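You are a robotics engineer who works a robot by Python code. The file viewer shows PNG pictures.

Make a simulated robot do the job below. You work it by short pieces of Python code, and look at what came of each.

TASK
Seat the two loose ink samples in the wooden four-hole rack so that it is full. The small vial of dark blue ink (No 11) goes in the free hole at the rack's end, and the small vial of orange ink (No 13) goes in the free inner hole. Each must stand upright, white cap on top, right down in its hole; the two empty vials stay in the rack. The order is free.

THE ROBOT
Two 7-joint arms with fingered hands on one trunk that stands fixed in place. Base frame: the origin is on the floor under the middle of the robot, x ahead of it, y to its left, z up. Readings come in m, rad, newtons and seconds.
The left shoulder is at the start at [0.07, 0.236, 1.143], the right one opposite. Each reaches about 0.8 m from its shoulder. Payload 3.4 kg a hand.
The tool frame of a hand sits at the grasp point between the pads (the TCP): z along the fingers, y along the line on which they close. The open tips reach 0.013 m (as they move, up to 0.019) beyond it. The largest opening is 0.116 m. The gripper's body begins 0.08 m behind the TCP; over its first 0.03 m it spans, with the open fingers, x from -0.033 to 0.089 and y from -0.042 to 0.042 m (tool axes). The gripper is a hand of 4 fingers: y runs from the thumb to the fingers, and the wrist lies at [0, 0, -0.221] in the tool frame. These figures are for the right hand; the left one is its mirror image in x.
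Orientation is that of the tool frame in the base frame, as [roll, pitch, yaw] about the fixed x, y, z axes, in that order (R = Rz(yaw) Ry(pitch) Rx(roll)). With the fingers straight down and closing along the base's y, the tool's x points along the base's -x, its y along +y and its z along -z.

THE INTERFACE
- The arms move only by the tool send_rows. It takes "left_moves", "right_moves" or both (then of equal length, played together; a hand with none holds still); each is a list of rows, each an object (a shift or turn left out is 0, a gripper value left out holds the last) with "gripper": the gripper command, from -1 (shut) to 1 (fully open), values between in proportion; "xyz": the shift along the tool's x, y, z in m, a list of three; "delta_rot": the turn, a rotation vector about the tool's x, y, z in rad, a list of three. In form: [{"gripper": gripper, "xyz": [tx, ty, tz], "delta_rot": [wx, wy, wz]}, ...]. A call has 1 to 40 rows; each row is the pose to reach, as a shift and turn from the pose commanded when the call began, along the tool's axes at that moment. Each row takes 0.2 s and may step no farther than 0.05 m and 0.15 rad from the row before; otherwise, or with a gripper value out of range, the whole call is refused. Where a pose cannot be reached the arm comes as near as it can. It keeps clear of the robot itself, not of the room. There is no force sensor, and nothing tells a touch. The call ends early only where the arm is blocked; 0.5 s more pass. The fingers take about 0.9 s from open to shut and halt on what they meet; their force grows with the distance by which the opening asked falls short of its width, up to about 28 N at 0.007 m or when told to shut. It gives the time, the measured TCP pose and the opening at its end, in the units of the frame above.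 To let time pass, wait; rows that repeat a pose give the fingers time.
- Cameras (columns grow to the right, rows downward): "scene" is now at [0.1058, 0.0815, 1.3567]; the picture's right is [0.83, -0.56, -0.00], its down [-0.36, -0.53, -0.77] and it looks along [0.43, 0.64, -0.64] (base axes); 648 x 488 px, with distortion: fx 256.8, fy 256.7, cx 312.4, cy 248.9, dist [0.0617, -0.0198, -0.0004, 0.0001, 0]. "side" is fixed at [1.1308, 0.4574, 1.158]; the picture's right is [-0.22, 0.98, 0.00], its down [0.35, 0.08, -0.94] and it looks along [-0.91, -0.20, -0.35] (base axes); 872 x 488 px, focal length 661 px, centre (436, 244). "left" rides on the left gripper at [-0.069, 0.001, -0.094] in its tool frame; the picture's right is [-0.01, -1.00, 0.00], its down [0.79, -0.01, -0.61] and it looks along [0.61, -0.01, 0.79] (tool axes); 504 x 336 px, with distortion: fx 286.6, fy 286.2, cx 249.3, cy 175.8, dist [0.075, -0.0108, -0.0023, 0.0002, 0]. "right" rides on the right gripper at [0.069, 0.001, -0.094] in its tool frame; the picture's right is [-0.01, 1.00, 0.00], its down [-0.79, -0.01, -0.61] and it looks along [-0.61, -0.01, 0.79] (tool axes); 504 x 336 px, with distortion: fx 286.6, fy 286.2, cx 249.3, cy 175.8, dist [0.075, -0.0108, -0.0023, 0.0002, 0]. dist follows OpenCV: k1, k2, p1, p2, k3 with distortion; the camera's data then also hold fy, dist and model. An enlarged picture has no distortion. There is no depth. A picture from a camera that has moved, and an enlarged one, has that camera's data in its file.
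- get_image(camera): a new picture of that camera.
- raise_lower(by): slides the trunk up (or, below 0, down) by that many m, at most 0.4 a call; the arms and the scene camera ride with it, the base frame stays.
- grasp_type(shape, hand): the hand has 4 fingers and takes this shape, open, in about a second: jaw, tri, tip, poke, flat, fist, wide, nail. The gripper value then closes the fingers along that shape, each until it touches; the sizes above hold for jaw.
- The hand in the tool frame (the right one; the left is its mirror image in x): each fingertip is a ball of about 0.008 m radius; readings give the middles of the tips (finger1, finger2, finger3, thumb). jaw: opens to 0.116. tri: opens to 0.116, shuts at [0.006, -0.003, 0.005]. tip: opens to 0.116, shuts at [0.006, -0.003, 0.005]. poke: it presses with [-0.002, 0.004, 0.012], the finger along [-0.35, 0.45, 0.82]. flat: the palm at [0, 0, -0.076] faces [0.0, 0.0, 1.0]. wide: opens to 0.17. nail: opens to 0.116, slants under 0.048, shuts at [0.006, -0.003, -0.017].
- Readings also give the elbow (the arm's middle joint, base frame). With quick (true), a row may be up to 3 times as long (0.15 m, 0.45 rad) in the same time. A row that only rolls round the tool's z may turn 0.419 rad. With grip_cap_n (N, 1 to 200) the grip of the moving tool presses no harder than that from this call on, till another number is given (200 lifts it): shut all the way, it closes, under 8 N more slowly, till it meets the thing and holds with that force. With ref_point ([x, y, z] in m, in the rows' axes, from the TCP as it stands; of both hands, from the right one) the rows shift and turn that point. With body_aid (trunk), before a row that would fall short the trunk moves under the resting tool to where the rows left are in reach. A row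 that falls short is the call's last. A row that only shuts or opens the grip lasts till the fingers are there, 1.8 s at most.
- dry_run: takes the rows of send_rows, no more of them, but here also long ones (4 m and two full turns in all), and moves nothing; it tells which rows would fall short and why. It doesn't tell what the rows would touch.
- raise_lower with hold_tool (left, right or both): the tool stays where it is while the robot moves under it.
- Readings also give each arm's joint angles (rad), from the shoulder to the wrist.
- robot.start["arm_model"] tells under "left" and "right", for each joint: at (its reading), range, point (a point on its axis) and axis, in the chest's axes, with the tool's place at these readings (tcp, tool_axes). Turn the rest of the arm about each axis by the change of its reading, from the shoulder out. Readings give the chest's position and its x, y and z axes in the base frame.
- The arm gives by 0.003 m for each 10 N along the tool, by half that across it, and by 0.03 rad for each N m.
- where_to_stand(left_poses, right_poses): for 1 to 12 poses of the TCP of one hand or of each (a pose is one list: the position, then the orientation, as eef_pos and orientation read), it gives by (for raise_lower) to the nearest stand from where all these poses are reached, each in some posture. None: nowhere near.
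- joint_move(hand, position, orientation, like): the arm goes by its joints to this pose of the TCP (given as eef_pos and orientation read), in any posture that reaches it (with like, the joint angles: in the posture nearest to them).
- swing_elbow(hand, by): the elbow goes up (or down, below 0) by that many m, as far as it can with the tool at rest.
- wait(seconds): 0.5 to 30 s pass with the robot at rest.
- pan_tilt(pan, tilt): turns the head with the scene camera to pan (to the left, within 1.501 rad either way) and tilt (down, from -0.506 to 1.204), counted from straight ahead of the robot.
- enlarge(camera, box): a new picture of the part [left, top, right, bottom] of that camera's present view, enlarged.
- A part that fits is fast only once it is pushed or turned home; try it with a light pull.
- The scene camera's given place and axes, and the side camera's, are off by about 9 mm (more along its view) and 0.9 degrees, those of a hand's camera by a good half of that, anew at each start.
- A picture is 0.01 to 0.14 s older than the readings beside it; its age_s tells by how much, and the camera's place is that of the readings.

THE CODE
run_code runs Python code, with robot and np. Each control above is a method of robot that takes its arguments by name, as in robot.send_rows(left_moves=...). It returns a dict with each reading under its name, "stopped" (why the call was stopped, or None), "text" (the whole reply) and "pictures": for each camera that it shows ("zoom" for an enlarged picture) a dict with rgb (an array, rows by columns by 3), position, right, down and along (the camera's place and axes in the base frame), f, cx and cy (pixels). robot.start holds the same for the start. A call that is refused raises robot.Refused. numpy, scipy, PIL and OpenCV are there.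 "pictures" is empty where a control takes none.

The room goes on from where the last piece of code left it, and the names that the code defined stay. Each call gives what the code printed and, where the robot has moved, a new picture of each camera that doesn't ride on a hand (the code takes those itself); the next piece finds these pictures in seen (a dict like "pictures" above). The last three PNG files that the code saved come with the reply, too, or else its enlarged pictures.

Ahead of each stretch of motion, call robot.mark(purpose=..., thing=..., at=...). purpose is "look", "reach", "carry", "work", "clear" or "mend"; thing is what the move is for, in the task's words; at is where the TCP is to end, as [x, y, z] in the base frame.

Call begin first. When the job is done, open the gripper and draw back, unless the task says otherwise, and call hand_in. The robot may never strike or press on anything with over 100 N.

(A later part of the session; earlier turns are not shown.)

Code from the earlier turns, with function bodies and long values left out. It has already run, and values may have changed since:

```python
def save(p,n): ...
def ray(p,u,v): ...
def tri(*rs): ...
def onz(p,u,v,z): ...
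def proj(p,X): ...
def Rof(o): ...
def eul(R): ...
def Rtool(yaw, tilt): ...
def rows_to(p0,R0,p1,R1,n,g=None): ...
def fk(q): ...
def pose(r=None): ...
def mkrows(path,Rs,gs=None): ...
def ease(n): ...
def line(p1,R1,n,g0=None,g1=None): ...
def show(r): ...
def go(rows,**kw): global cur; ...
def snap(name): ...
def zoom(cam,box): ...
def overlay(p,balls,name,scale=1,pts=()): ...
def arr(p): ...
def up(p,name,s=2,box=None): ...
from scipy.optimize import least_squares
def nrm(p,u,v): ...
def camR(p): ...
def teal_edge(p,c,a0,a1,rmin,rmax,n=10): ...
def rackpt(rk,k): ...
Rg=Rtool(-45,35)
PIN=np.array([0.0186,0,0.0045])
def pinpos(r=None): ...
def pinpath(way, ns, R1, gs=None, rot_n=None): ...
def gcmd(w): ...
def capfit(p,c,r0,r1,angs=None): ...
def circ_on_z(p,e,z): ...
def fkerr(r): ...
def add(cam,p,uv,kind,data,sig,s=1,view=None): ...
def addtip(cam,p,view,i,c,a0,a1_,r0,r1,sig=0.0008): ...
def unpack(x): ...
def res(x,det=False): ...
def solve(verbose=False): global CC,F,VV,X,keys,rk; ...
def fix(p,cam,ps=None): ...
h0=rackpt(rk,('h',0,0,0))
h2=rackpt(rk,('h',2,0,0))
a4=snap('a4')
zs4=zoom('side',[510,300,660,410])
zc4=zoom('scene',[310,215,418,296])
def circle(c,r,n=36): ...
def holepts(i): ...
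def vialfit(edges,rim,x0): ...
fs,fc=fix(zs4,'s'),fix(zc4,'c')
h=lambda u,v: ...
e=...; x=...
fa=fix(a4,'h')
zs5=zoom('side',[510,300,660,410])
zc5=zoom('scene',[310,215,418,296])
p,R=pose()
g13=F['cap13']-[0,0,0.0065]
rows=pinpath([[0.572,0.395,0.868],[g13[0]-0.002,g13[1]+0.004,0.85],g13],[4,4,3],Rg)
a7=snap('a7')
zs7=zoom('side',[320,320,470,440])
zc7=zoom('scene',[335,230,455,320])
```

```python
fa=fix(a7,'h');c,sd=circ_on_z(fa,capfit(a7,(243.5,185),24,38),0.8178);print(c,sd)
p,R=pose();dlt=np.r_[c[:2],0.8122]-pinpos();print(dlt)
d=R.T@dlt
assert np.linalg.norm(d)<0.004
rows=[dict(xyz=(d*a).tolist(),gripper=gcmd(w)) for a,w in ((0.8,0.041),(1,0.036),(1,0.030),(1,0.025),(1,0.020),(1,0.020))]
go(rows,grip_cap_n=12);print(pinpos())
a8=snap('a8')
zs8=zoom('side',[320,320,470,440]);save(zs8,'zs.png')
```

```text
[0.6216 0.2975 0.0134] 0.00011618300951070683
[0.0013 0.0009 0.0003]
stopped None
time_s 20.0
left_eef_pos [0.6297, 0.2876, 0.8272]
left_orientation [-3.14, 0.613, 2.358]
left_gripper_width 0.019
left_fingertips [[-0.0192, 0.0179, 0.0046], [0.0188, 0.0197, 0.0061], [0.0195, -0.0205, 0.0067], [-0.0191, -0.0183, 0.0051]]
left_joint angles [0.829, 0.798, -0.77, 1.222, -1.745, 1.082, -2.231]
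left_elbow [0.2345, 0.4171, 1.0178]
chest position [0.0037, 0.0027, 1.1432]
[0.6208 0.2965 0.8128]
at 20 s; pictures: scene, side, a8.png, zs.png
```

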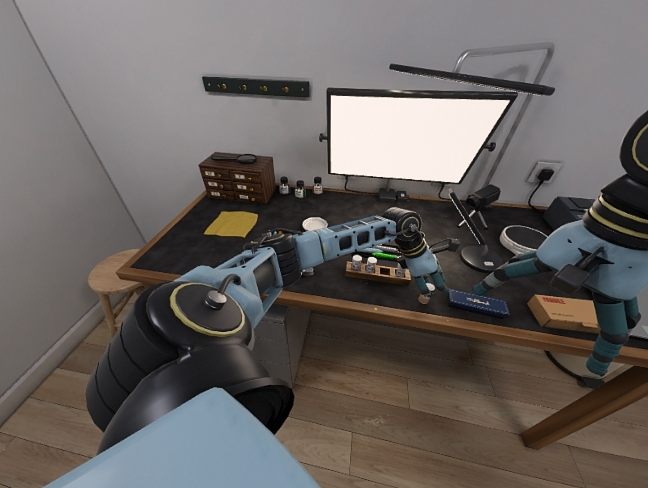

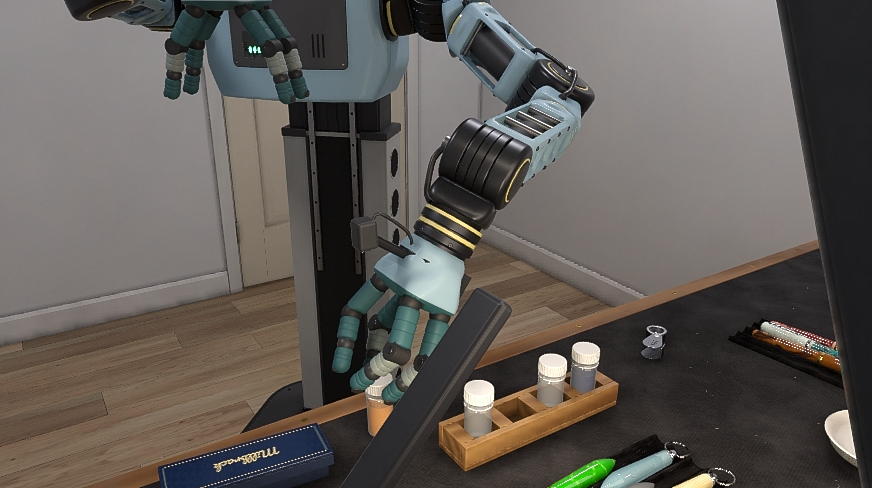

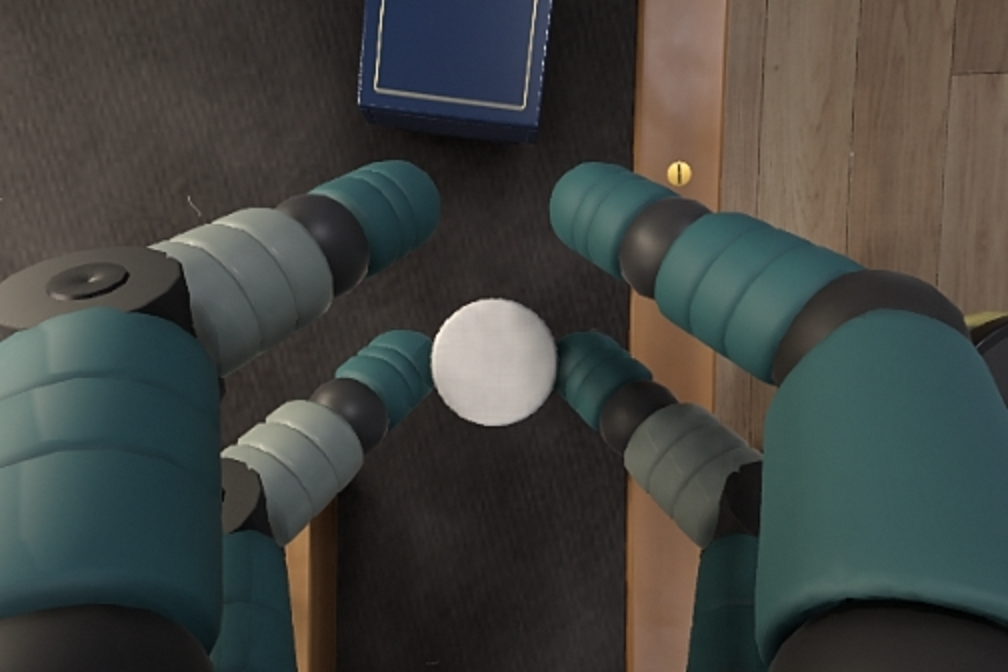

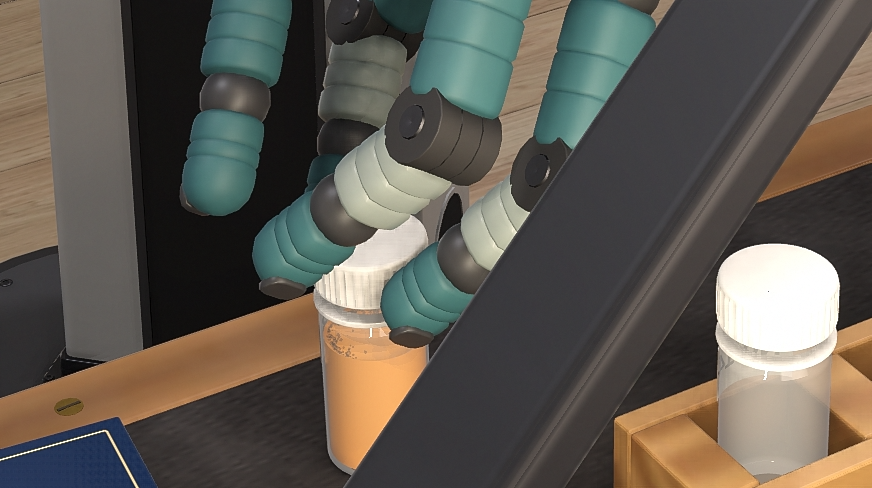

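```python
robot.mark(purpose='carry',thing='small vial of orange ink (No 13)',at=(np.r_[h2[:2],0.818]-Rg@PIN).tolist())
q=pinpos()
rows=pinpath([[q[0],q[1],0.835],[0.592,0.345,0.858],[0.581,0.402,0.858],[h2[0],h2[1],0.853],[h2[0],h2[1],0.8455]],[3,3,3,2,2],Rg)
print(robot.dry_run(left_moves=rows)['text'])
go(rows);print(pinpos())
a9=snap('a9')
zs9=zoom('side',[450,330,600,440]);save(zs9,'zs.png')
zc9=zoom('scene',[330,220,438,301]);up(zc9,'zc.png')
```

```text
every row is in reach
left fingertips at the last pose, as now bent (base frame): [[0.629, 0.416, 0.868], [0.609, 0.439, 0.844], [0.58, 0.411, 0.845], [0.604, 0.39, 0.867]]
stopped None
time_s 23.2
left_eef_pos [0.602, 0.4159, 0.8594]
left_orientation [-3.138, 0.613, 2.358]
left_gripper_width 0.0194
left_fingertips [[-0.0191, 0.018, 0.0049], [0.0193, 0.0194, 0.005], [0.0189, -0.0191, 0.0047], [-0.0191, -0.0183, 0.0051]]
left_joint angles [0.831, 0.974, -0.661, 1.079, -1.546, 1.218, -2.525]
left_elbow [0.2081, 0.4511, 1.0492]
chest position [0.0039, 0.0032, 1.1432]
[0.593  0.4248 0.845 ]
at 23 s; pictures: scene, side, a9.png, zs.png, zc.png
```

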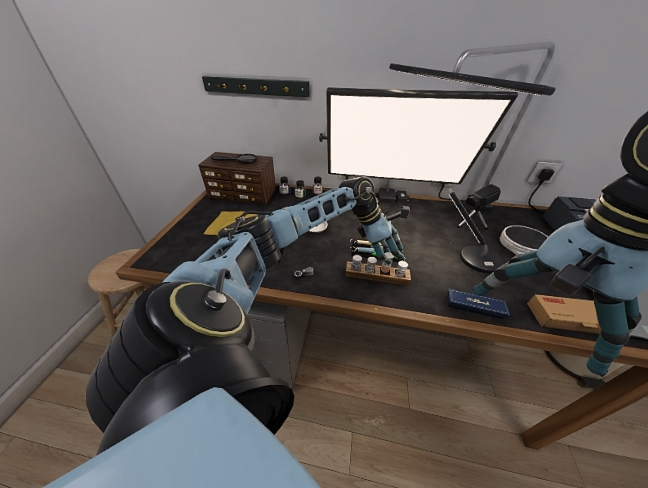

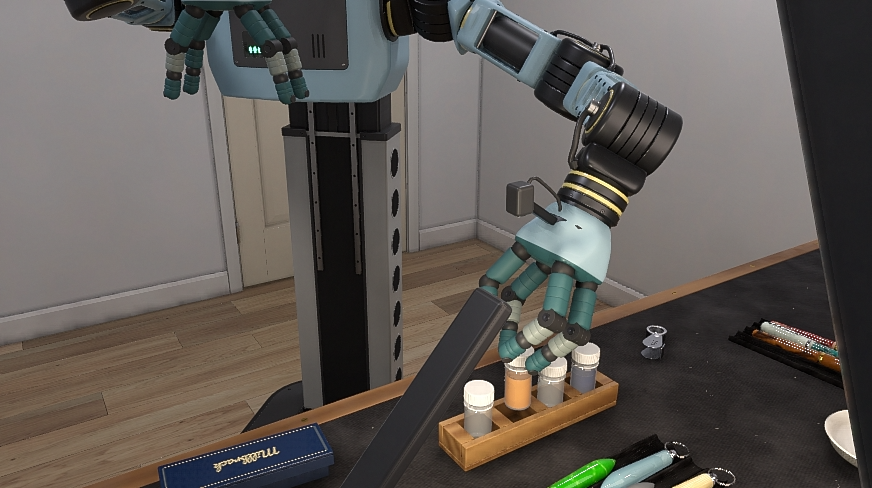

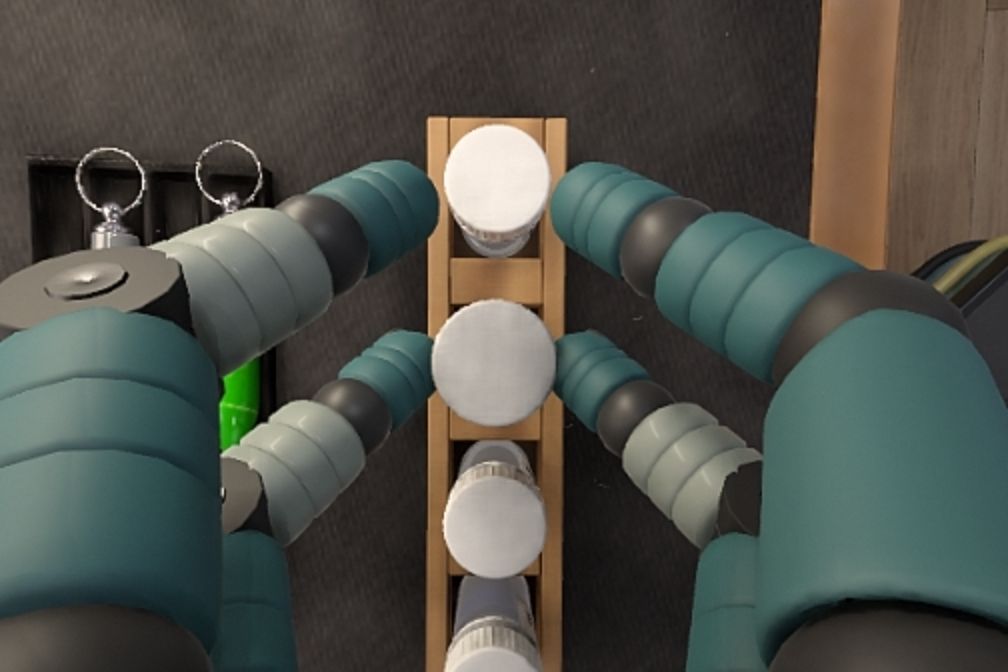

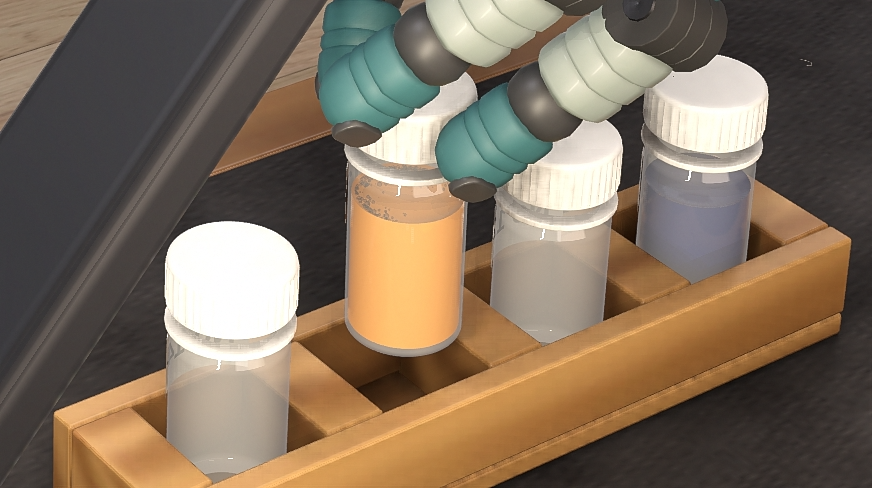

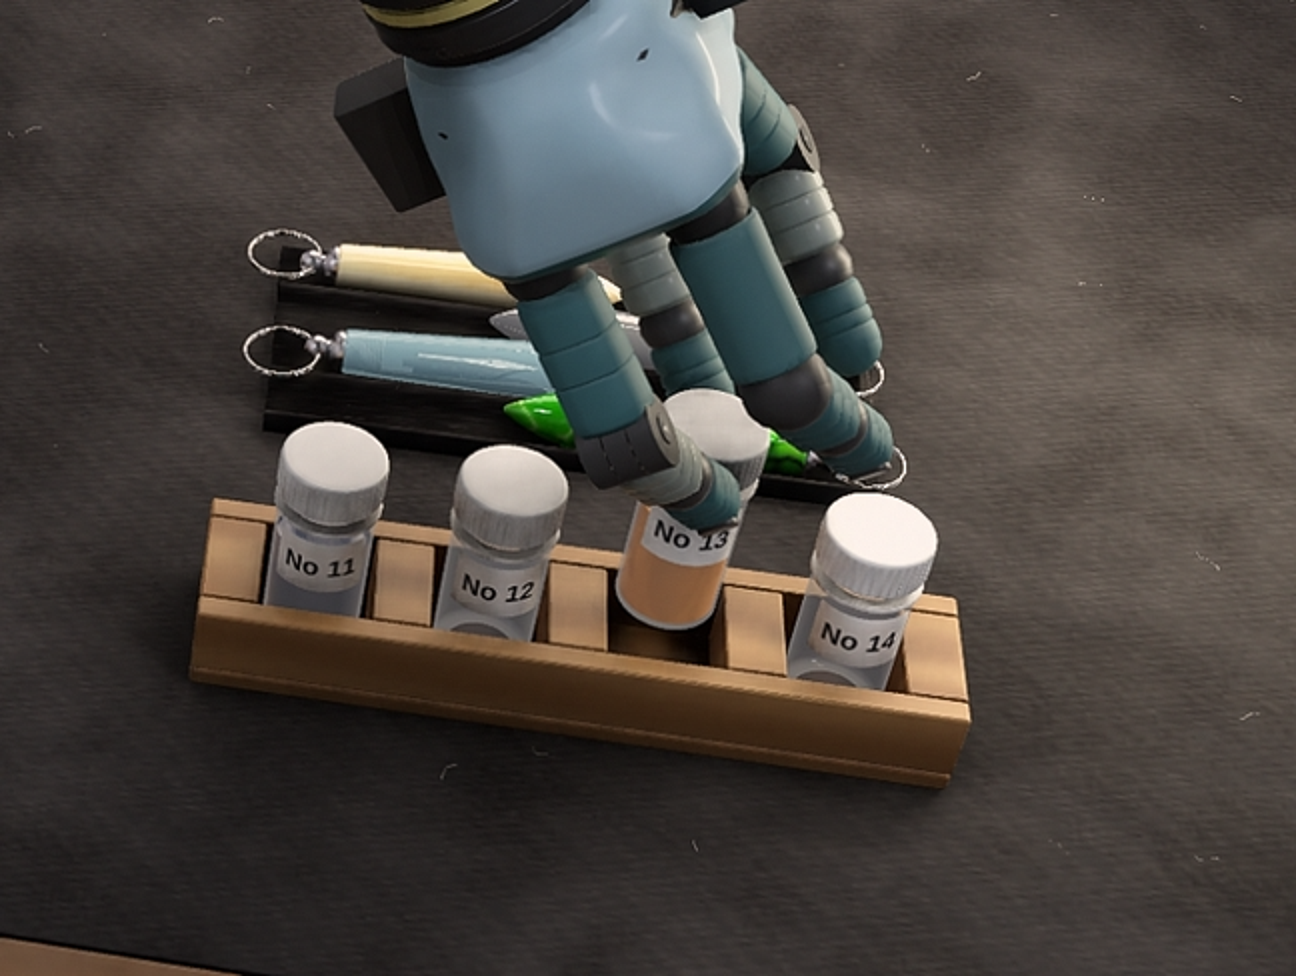

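```python
fs,fc=fix(zs9,'s'),fix(zc9,'c')
x,e=vialfit([(fs,(346,310)),(fs,(346,230)),(fs,(462,315)),(fs,(466,220)),(fc,h(617,578)),(fc,h(636,505)),(fc,h(717,601)),(fc,h(737,535))],[(fs,(404,357)),(fc,h(668,630))],[0.594,0.4226,0.792])
print(x,e,h2)
overlay(fs,[],'o1.png',2,pts=holepts(2)+holepts(3)+circle(x[:3],x[5]))
overlay(fc,[],'o2.png',2,pts=holepts(2)+holepts(3)+circle(x[:3],x[5]))
fa=fix(a9,'h');print('held cap',circ_on_z(fa,capfit(a9,(247,181),26,38,angs=list(range(40,140,10))+list(range(220,330,10))),0.8505))
print('cap14',circ_on_z(fa,capfit(a9,(248.5,88),22,32,angs=range(-10,200,10)),0.823),F['cap14'])
print('cap12',circ_on_z(fa,capfit(a9,(247,263),21,31,angs=range(170,370,10)),0.823),F['cap12'])
```

```text
[ 0.5932  0.4244  0.7923 -0.0192 -0.0315  0.0124] [-0.1381  0.1254 -0.135   0.0836 -0.0095  0.0611 -0.0231  0.0408  0.0088
 -0.014 ] [0.5941 0.4226 0.7854]
held cap (array([0.5945, 0.4237, 0.0133]), np.float64(0.00014776993494961422))
cap14 (array([0.6259, 0.3916, 0.0133]), np.float64(0.0006243646968302376)) [0.6248 0.3914 0.8243]
cap12 (array([0.5626, 0.4547, 0.0133]), np.float64(0.0001775584839996901)) [0.5629 0.4537 0.8243]
at 23 s; pictures: o1.png, o2.png
```

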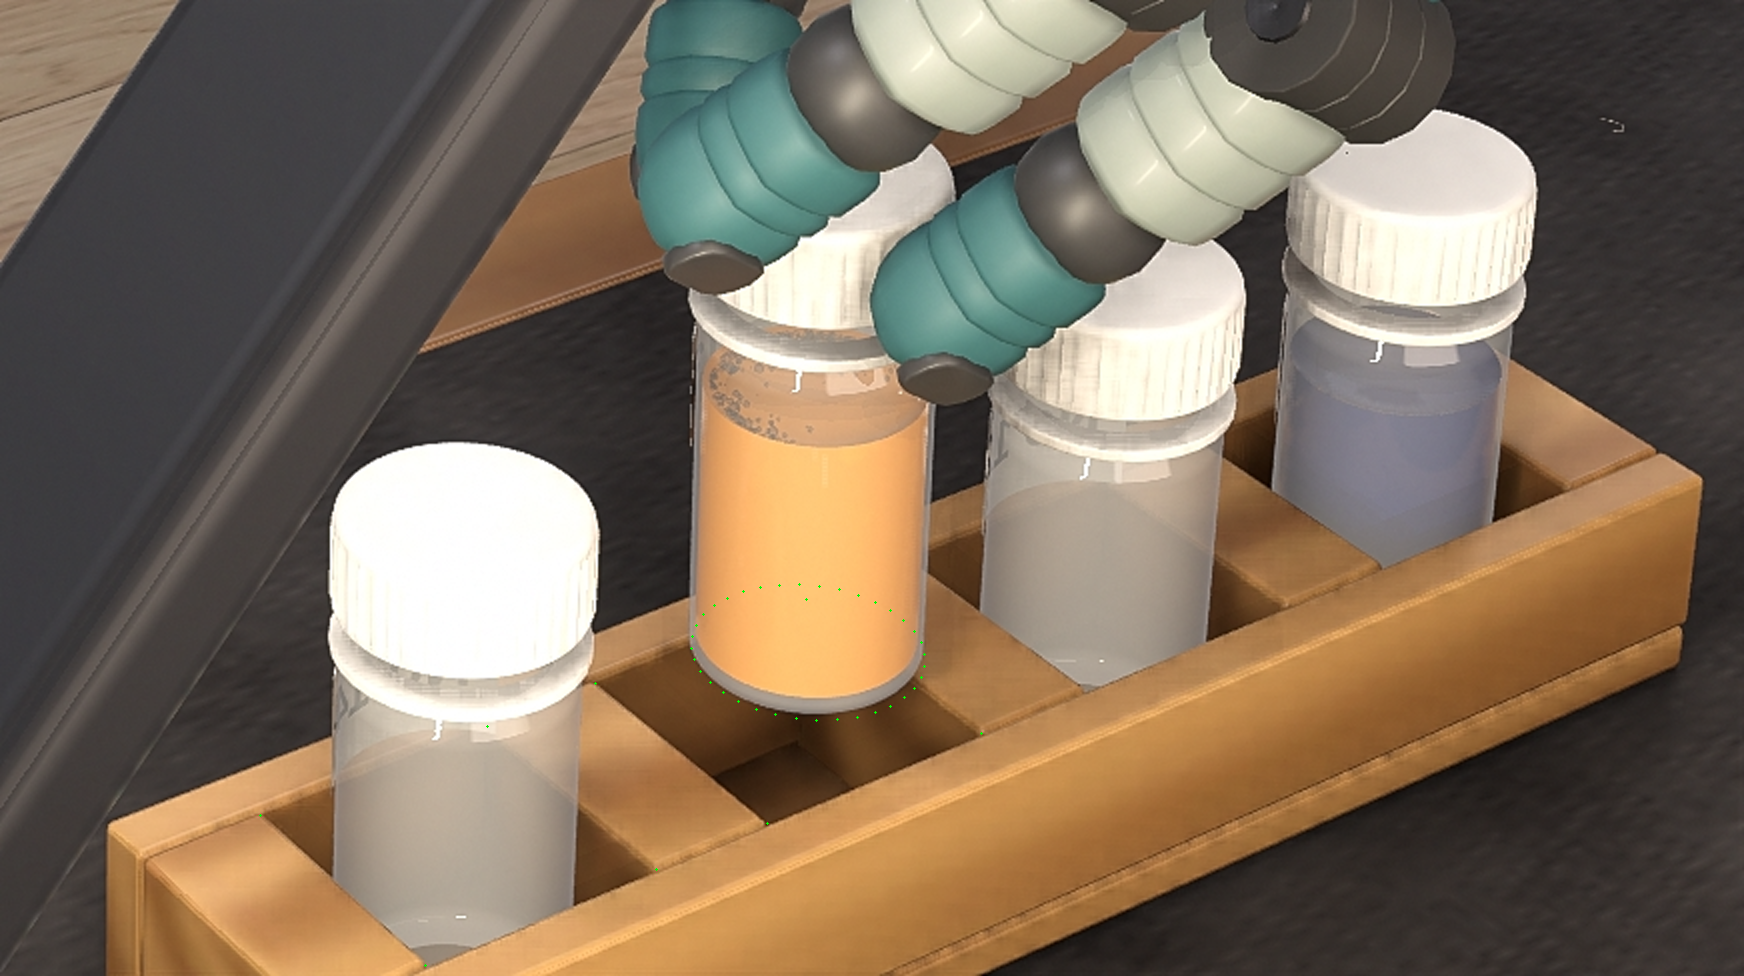

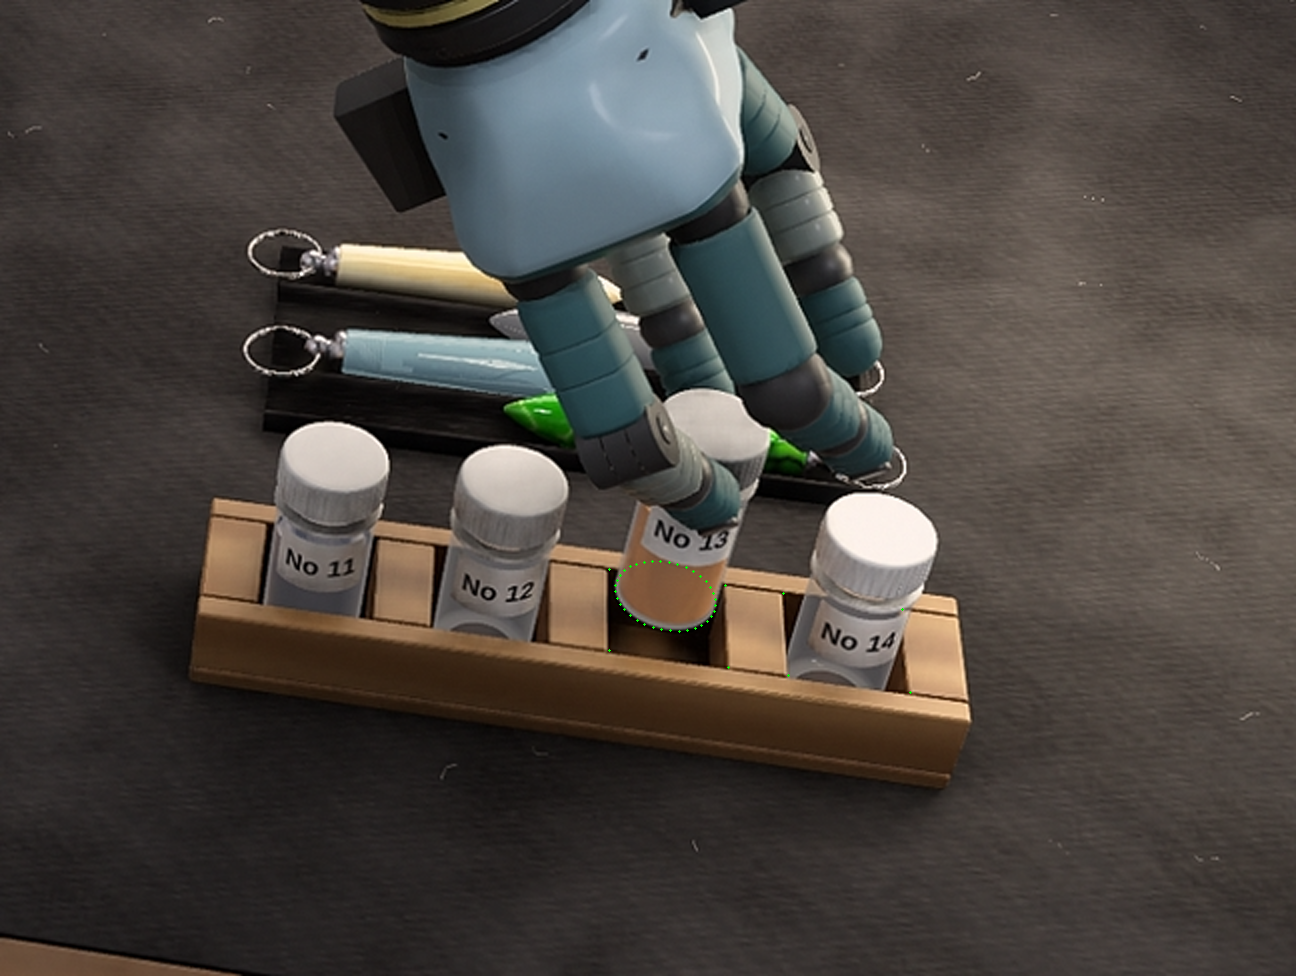

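```python
p,R=pose()
rows=[dict(xyz=(R.T@np.array([0.0012*a,-0.0014*a,-dz])).tolist()) for a,dz in ((1,0.002),(1,0.007),(1,0.014),(1,0.021),(1,0.026))]
go(rows);print(pinpos())
a10=snap('a10')
zs10=zoom('side',[450,330,600,440]);save(zs10,'zs.png')
zc10=zoom('scene',[330,220,438,301]);up(zc10,'zc.png')
```

```text
stopped None
time_s 24.8
left_eef_pos [0.6049, 0.4159, 0.8348]
left_orientation [-3.138, 0.613, 2.358]
left_gripper_width 0.0201
left_fingertips [[-0.0191, 0.018, 0.0049], [0.0193, 0.0194, 0.005], [0.0189, -0.0191, 0.0047], [-0.0191, -0.0183, 0.0051]]
left_joint angles [0.815, 0.935, -0.672, 1.018, -1.548, 1.183, -2.573]
left_elbow [0.2118, 0.4455, 1.0373]
chest position [0.0039, 0.0032, 1.1432]
[0.5959 0.4248 0.8204]
at 25 s; pictures: scene, side, a10.png, zs.png, zc.png
```

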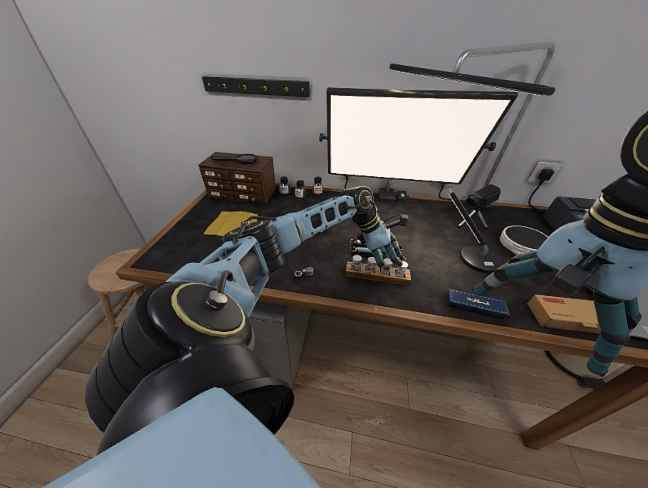

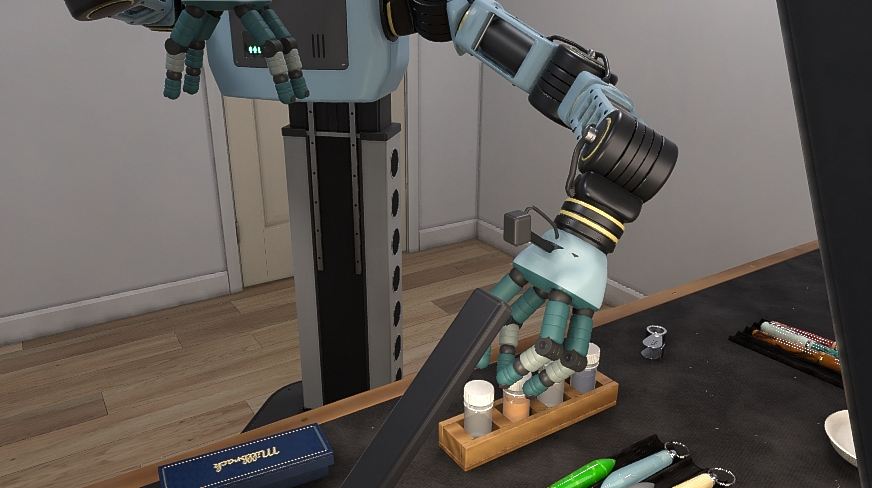

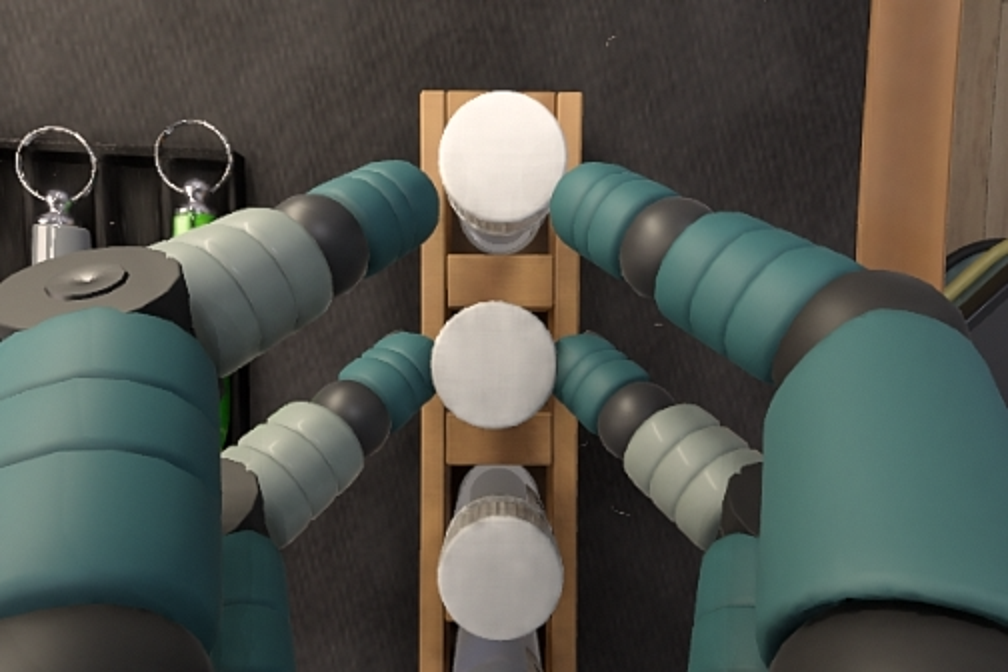

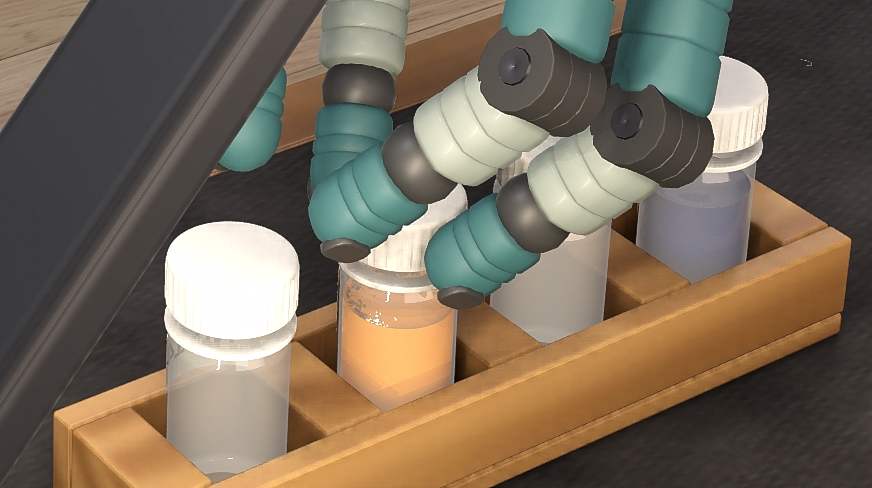

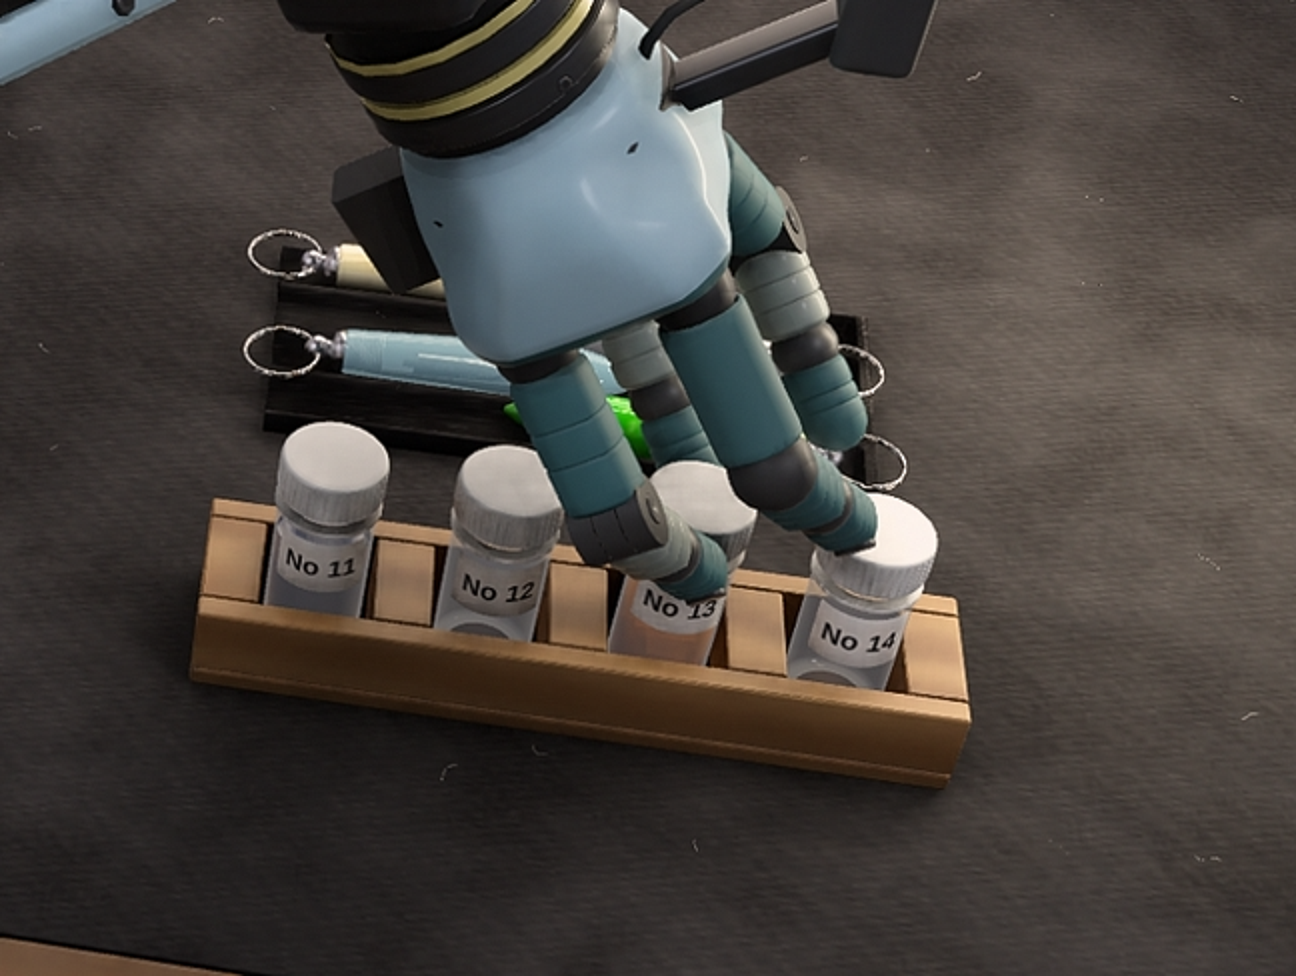

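```python
p,R=pose()
end=p+np.array([-0.09,0.02,0.16])
robot.mark(purpose='clear',thing='small vial of orange ink (No 13)',at=end.tolist())
seq=[((0,0,-0.001),0.028),((0,0,-0.001),0.040),((0,0,0.003),0.046),((0,0,0.018),0.048),((-0.002,0,0.042),0.055),((-0.014,0.003,0.072),0.075),((-0.036,0.008,0.104),0.095),((-0.060,0.013,0.132),0.116),((-0.080,0.018,0.151),0.116),((-0.09,0.02,0.16),0.116)]
rows=[dict(xyz=(R.T@np.array(d)).tolist(),gripper=min(1,gcmd(w))) for d,w in seq]
print(robot.dry_run(left_moves=rows)['text'])
go(rows)
zs11=zoom('side',[430,330,630,475]);zc11=zoom('scene',[325,225,433,306])
a11=snap('a11')
holes=[rackpt(rk,('h',i,0,0)) for i in range(4)]
pts=[rackpt(rk,('o',a,b,0)) for a in(-1,1) for b in(-1,1)]
for c in holes: pts+=circle([c[0],c[1],0.8236],0.013,24)
overlay(fix(zs11,'s'),[],'o1.png',2,pts=pts);overlay(fix(zc11,'c'),[],'o2.png',2,pts=pts)
```

```text
every row is in reach
left fingertips at the last pose, as now bent (base frame): [[0.54, 0.433, 1.001], [0.519, 0.456, 0.979], [0.492, 0.429, 0.979], [0.515, 0.408, 1.001]]
stopped None
time_s 28.0
left_eef_pos [0.5139, 0.4338, 0.9956]
left_orientation [-3.141, 0.613, 2.358]
left_gripper_width 0.1158
left_fingertips [[-0.0187, 0.0658, 0.0046], [0.019, 0.0659, 0.0049], [0.0188, -0.066, 0.0051], [-0.0187, -0.0661, 0.0038]]
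left_joint angles [0.716, 1.44, -0.518, 1.548, -1.265, 1.312, -2.327]
left_elbow [0.1237, 0.5038, 1.1232]
chest position [0.0031, 0.0031, 1.1443]
at 28 s; pictures: scene, side, a11.png, o1.png, o2.png
```

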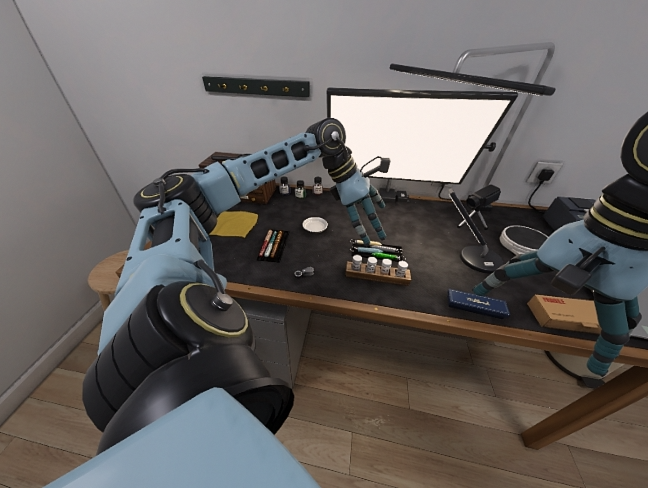

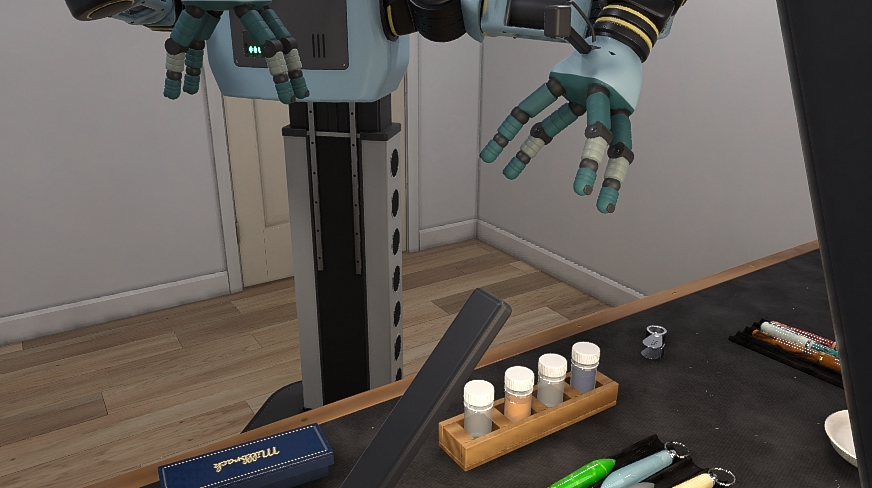

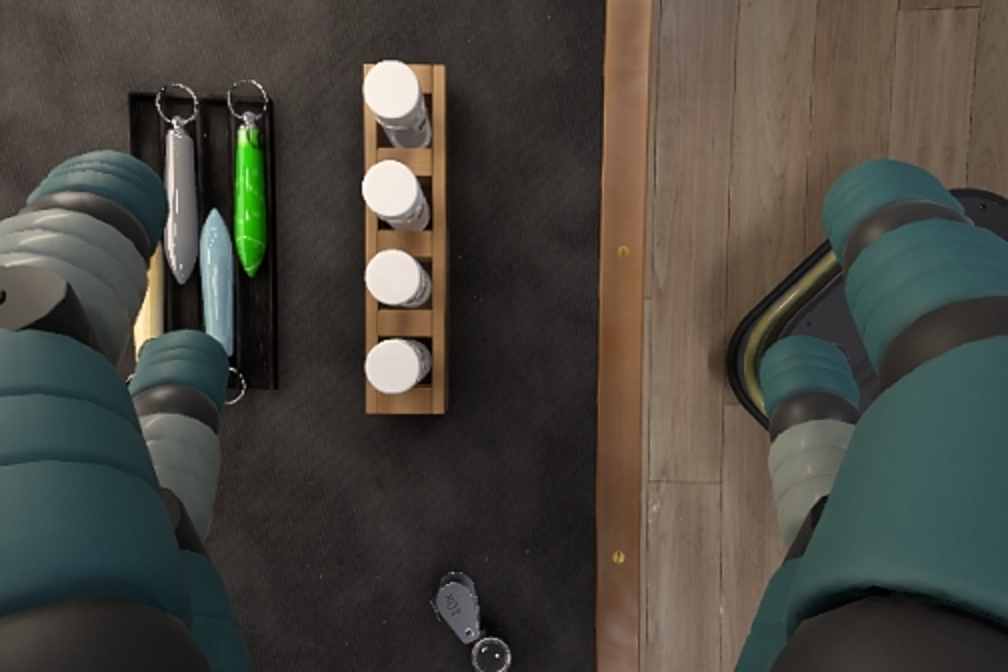

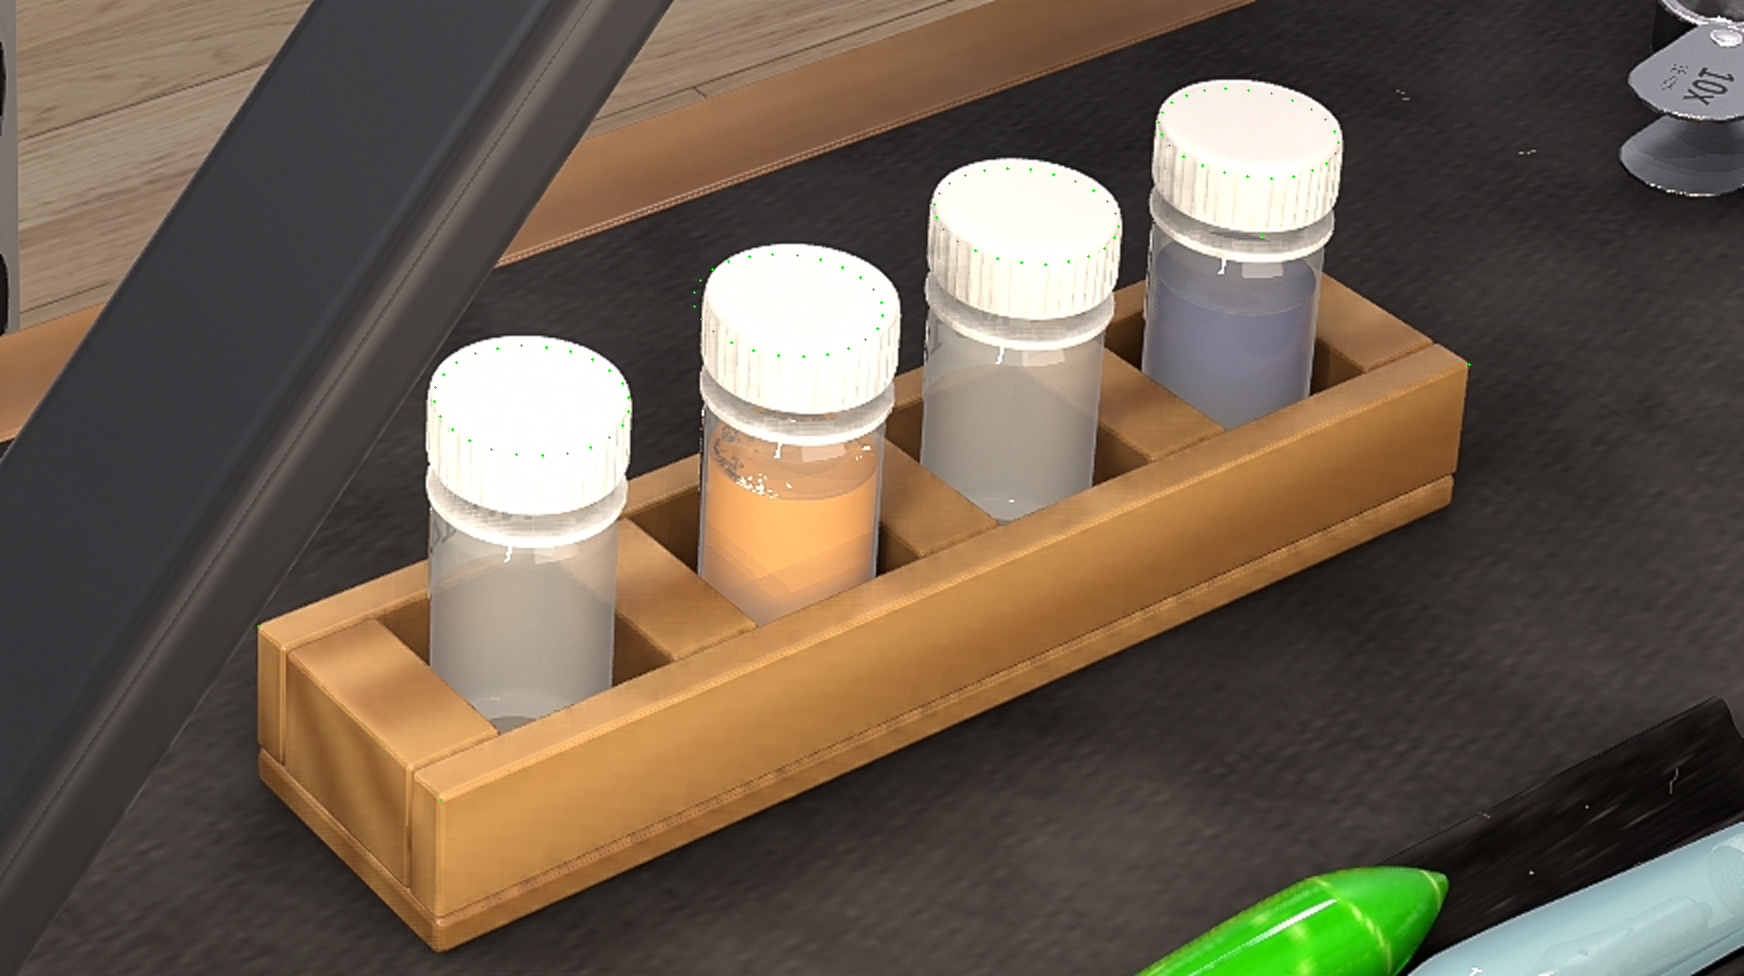

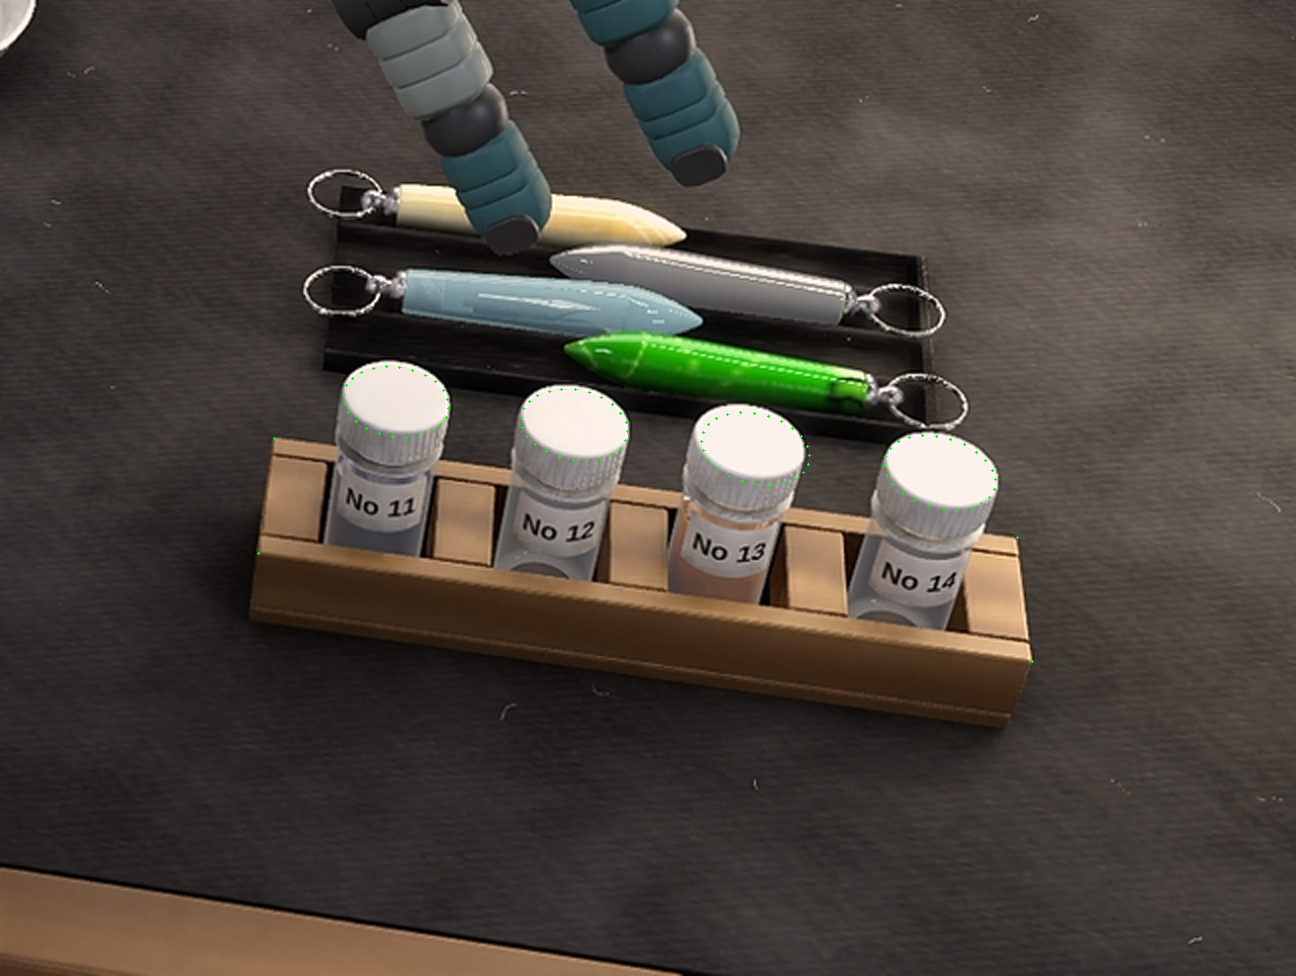

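Request:
hand_in()

```text
Handed in.
```

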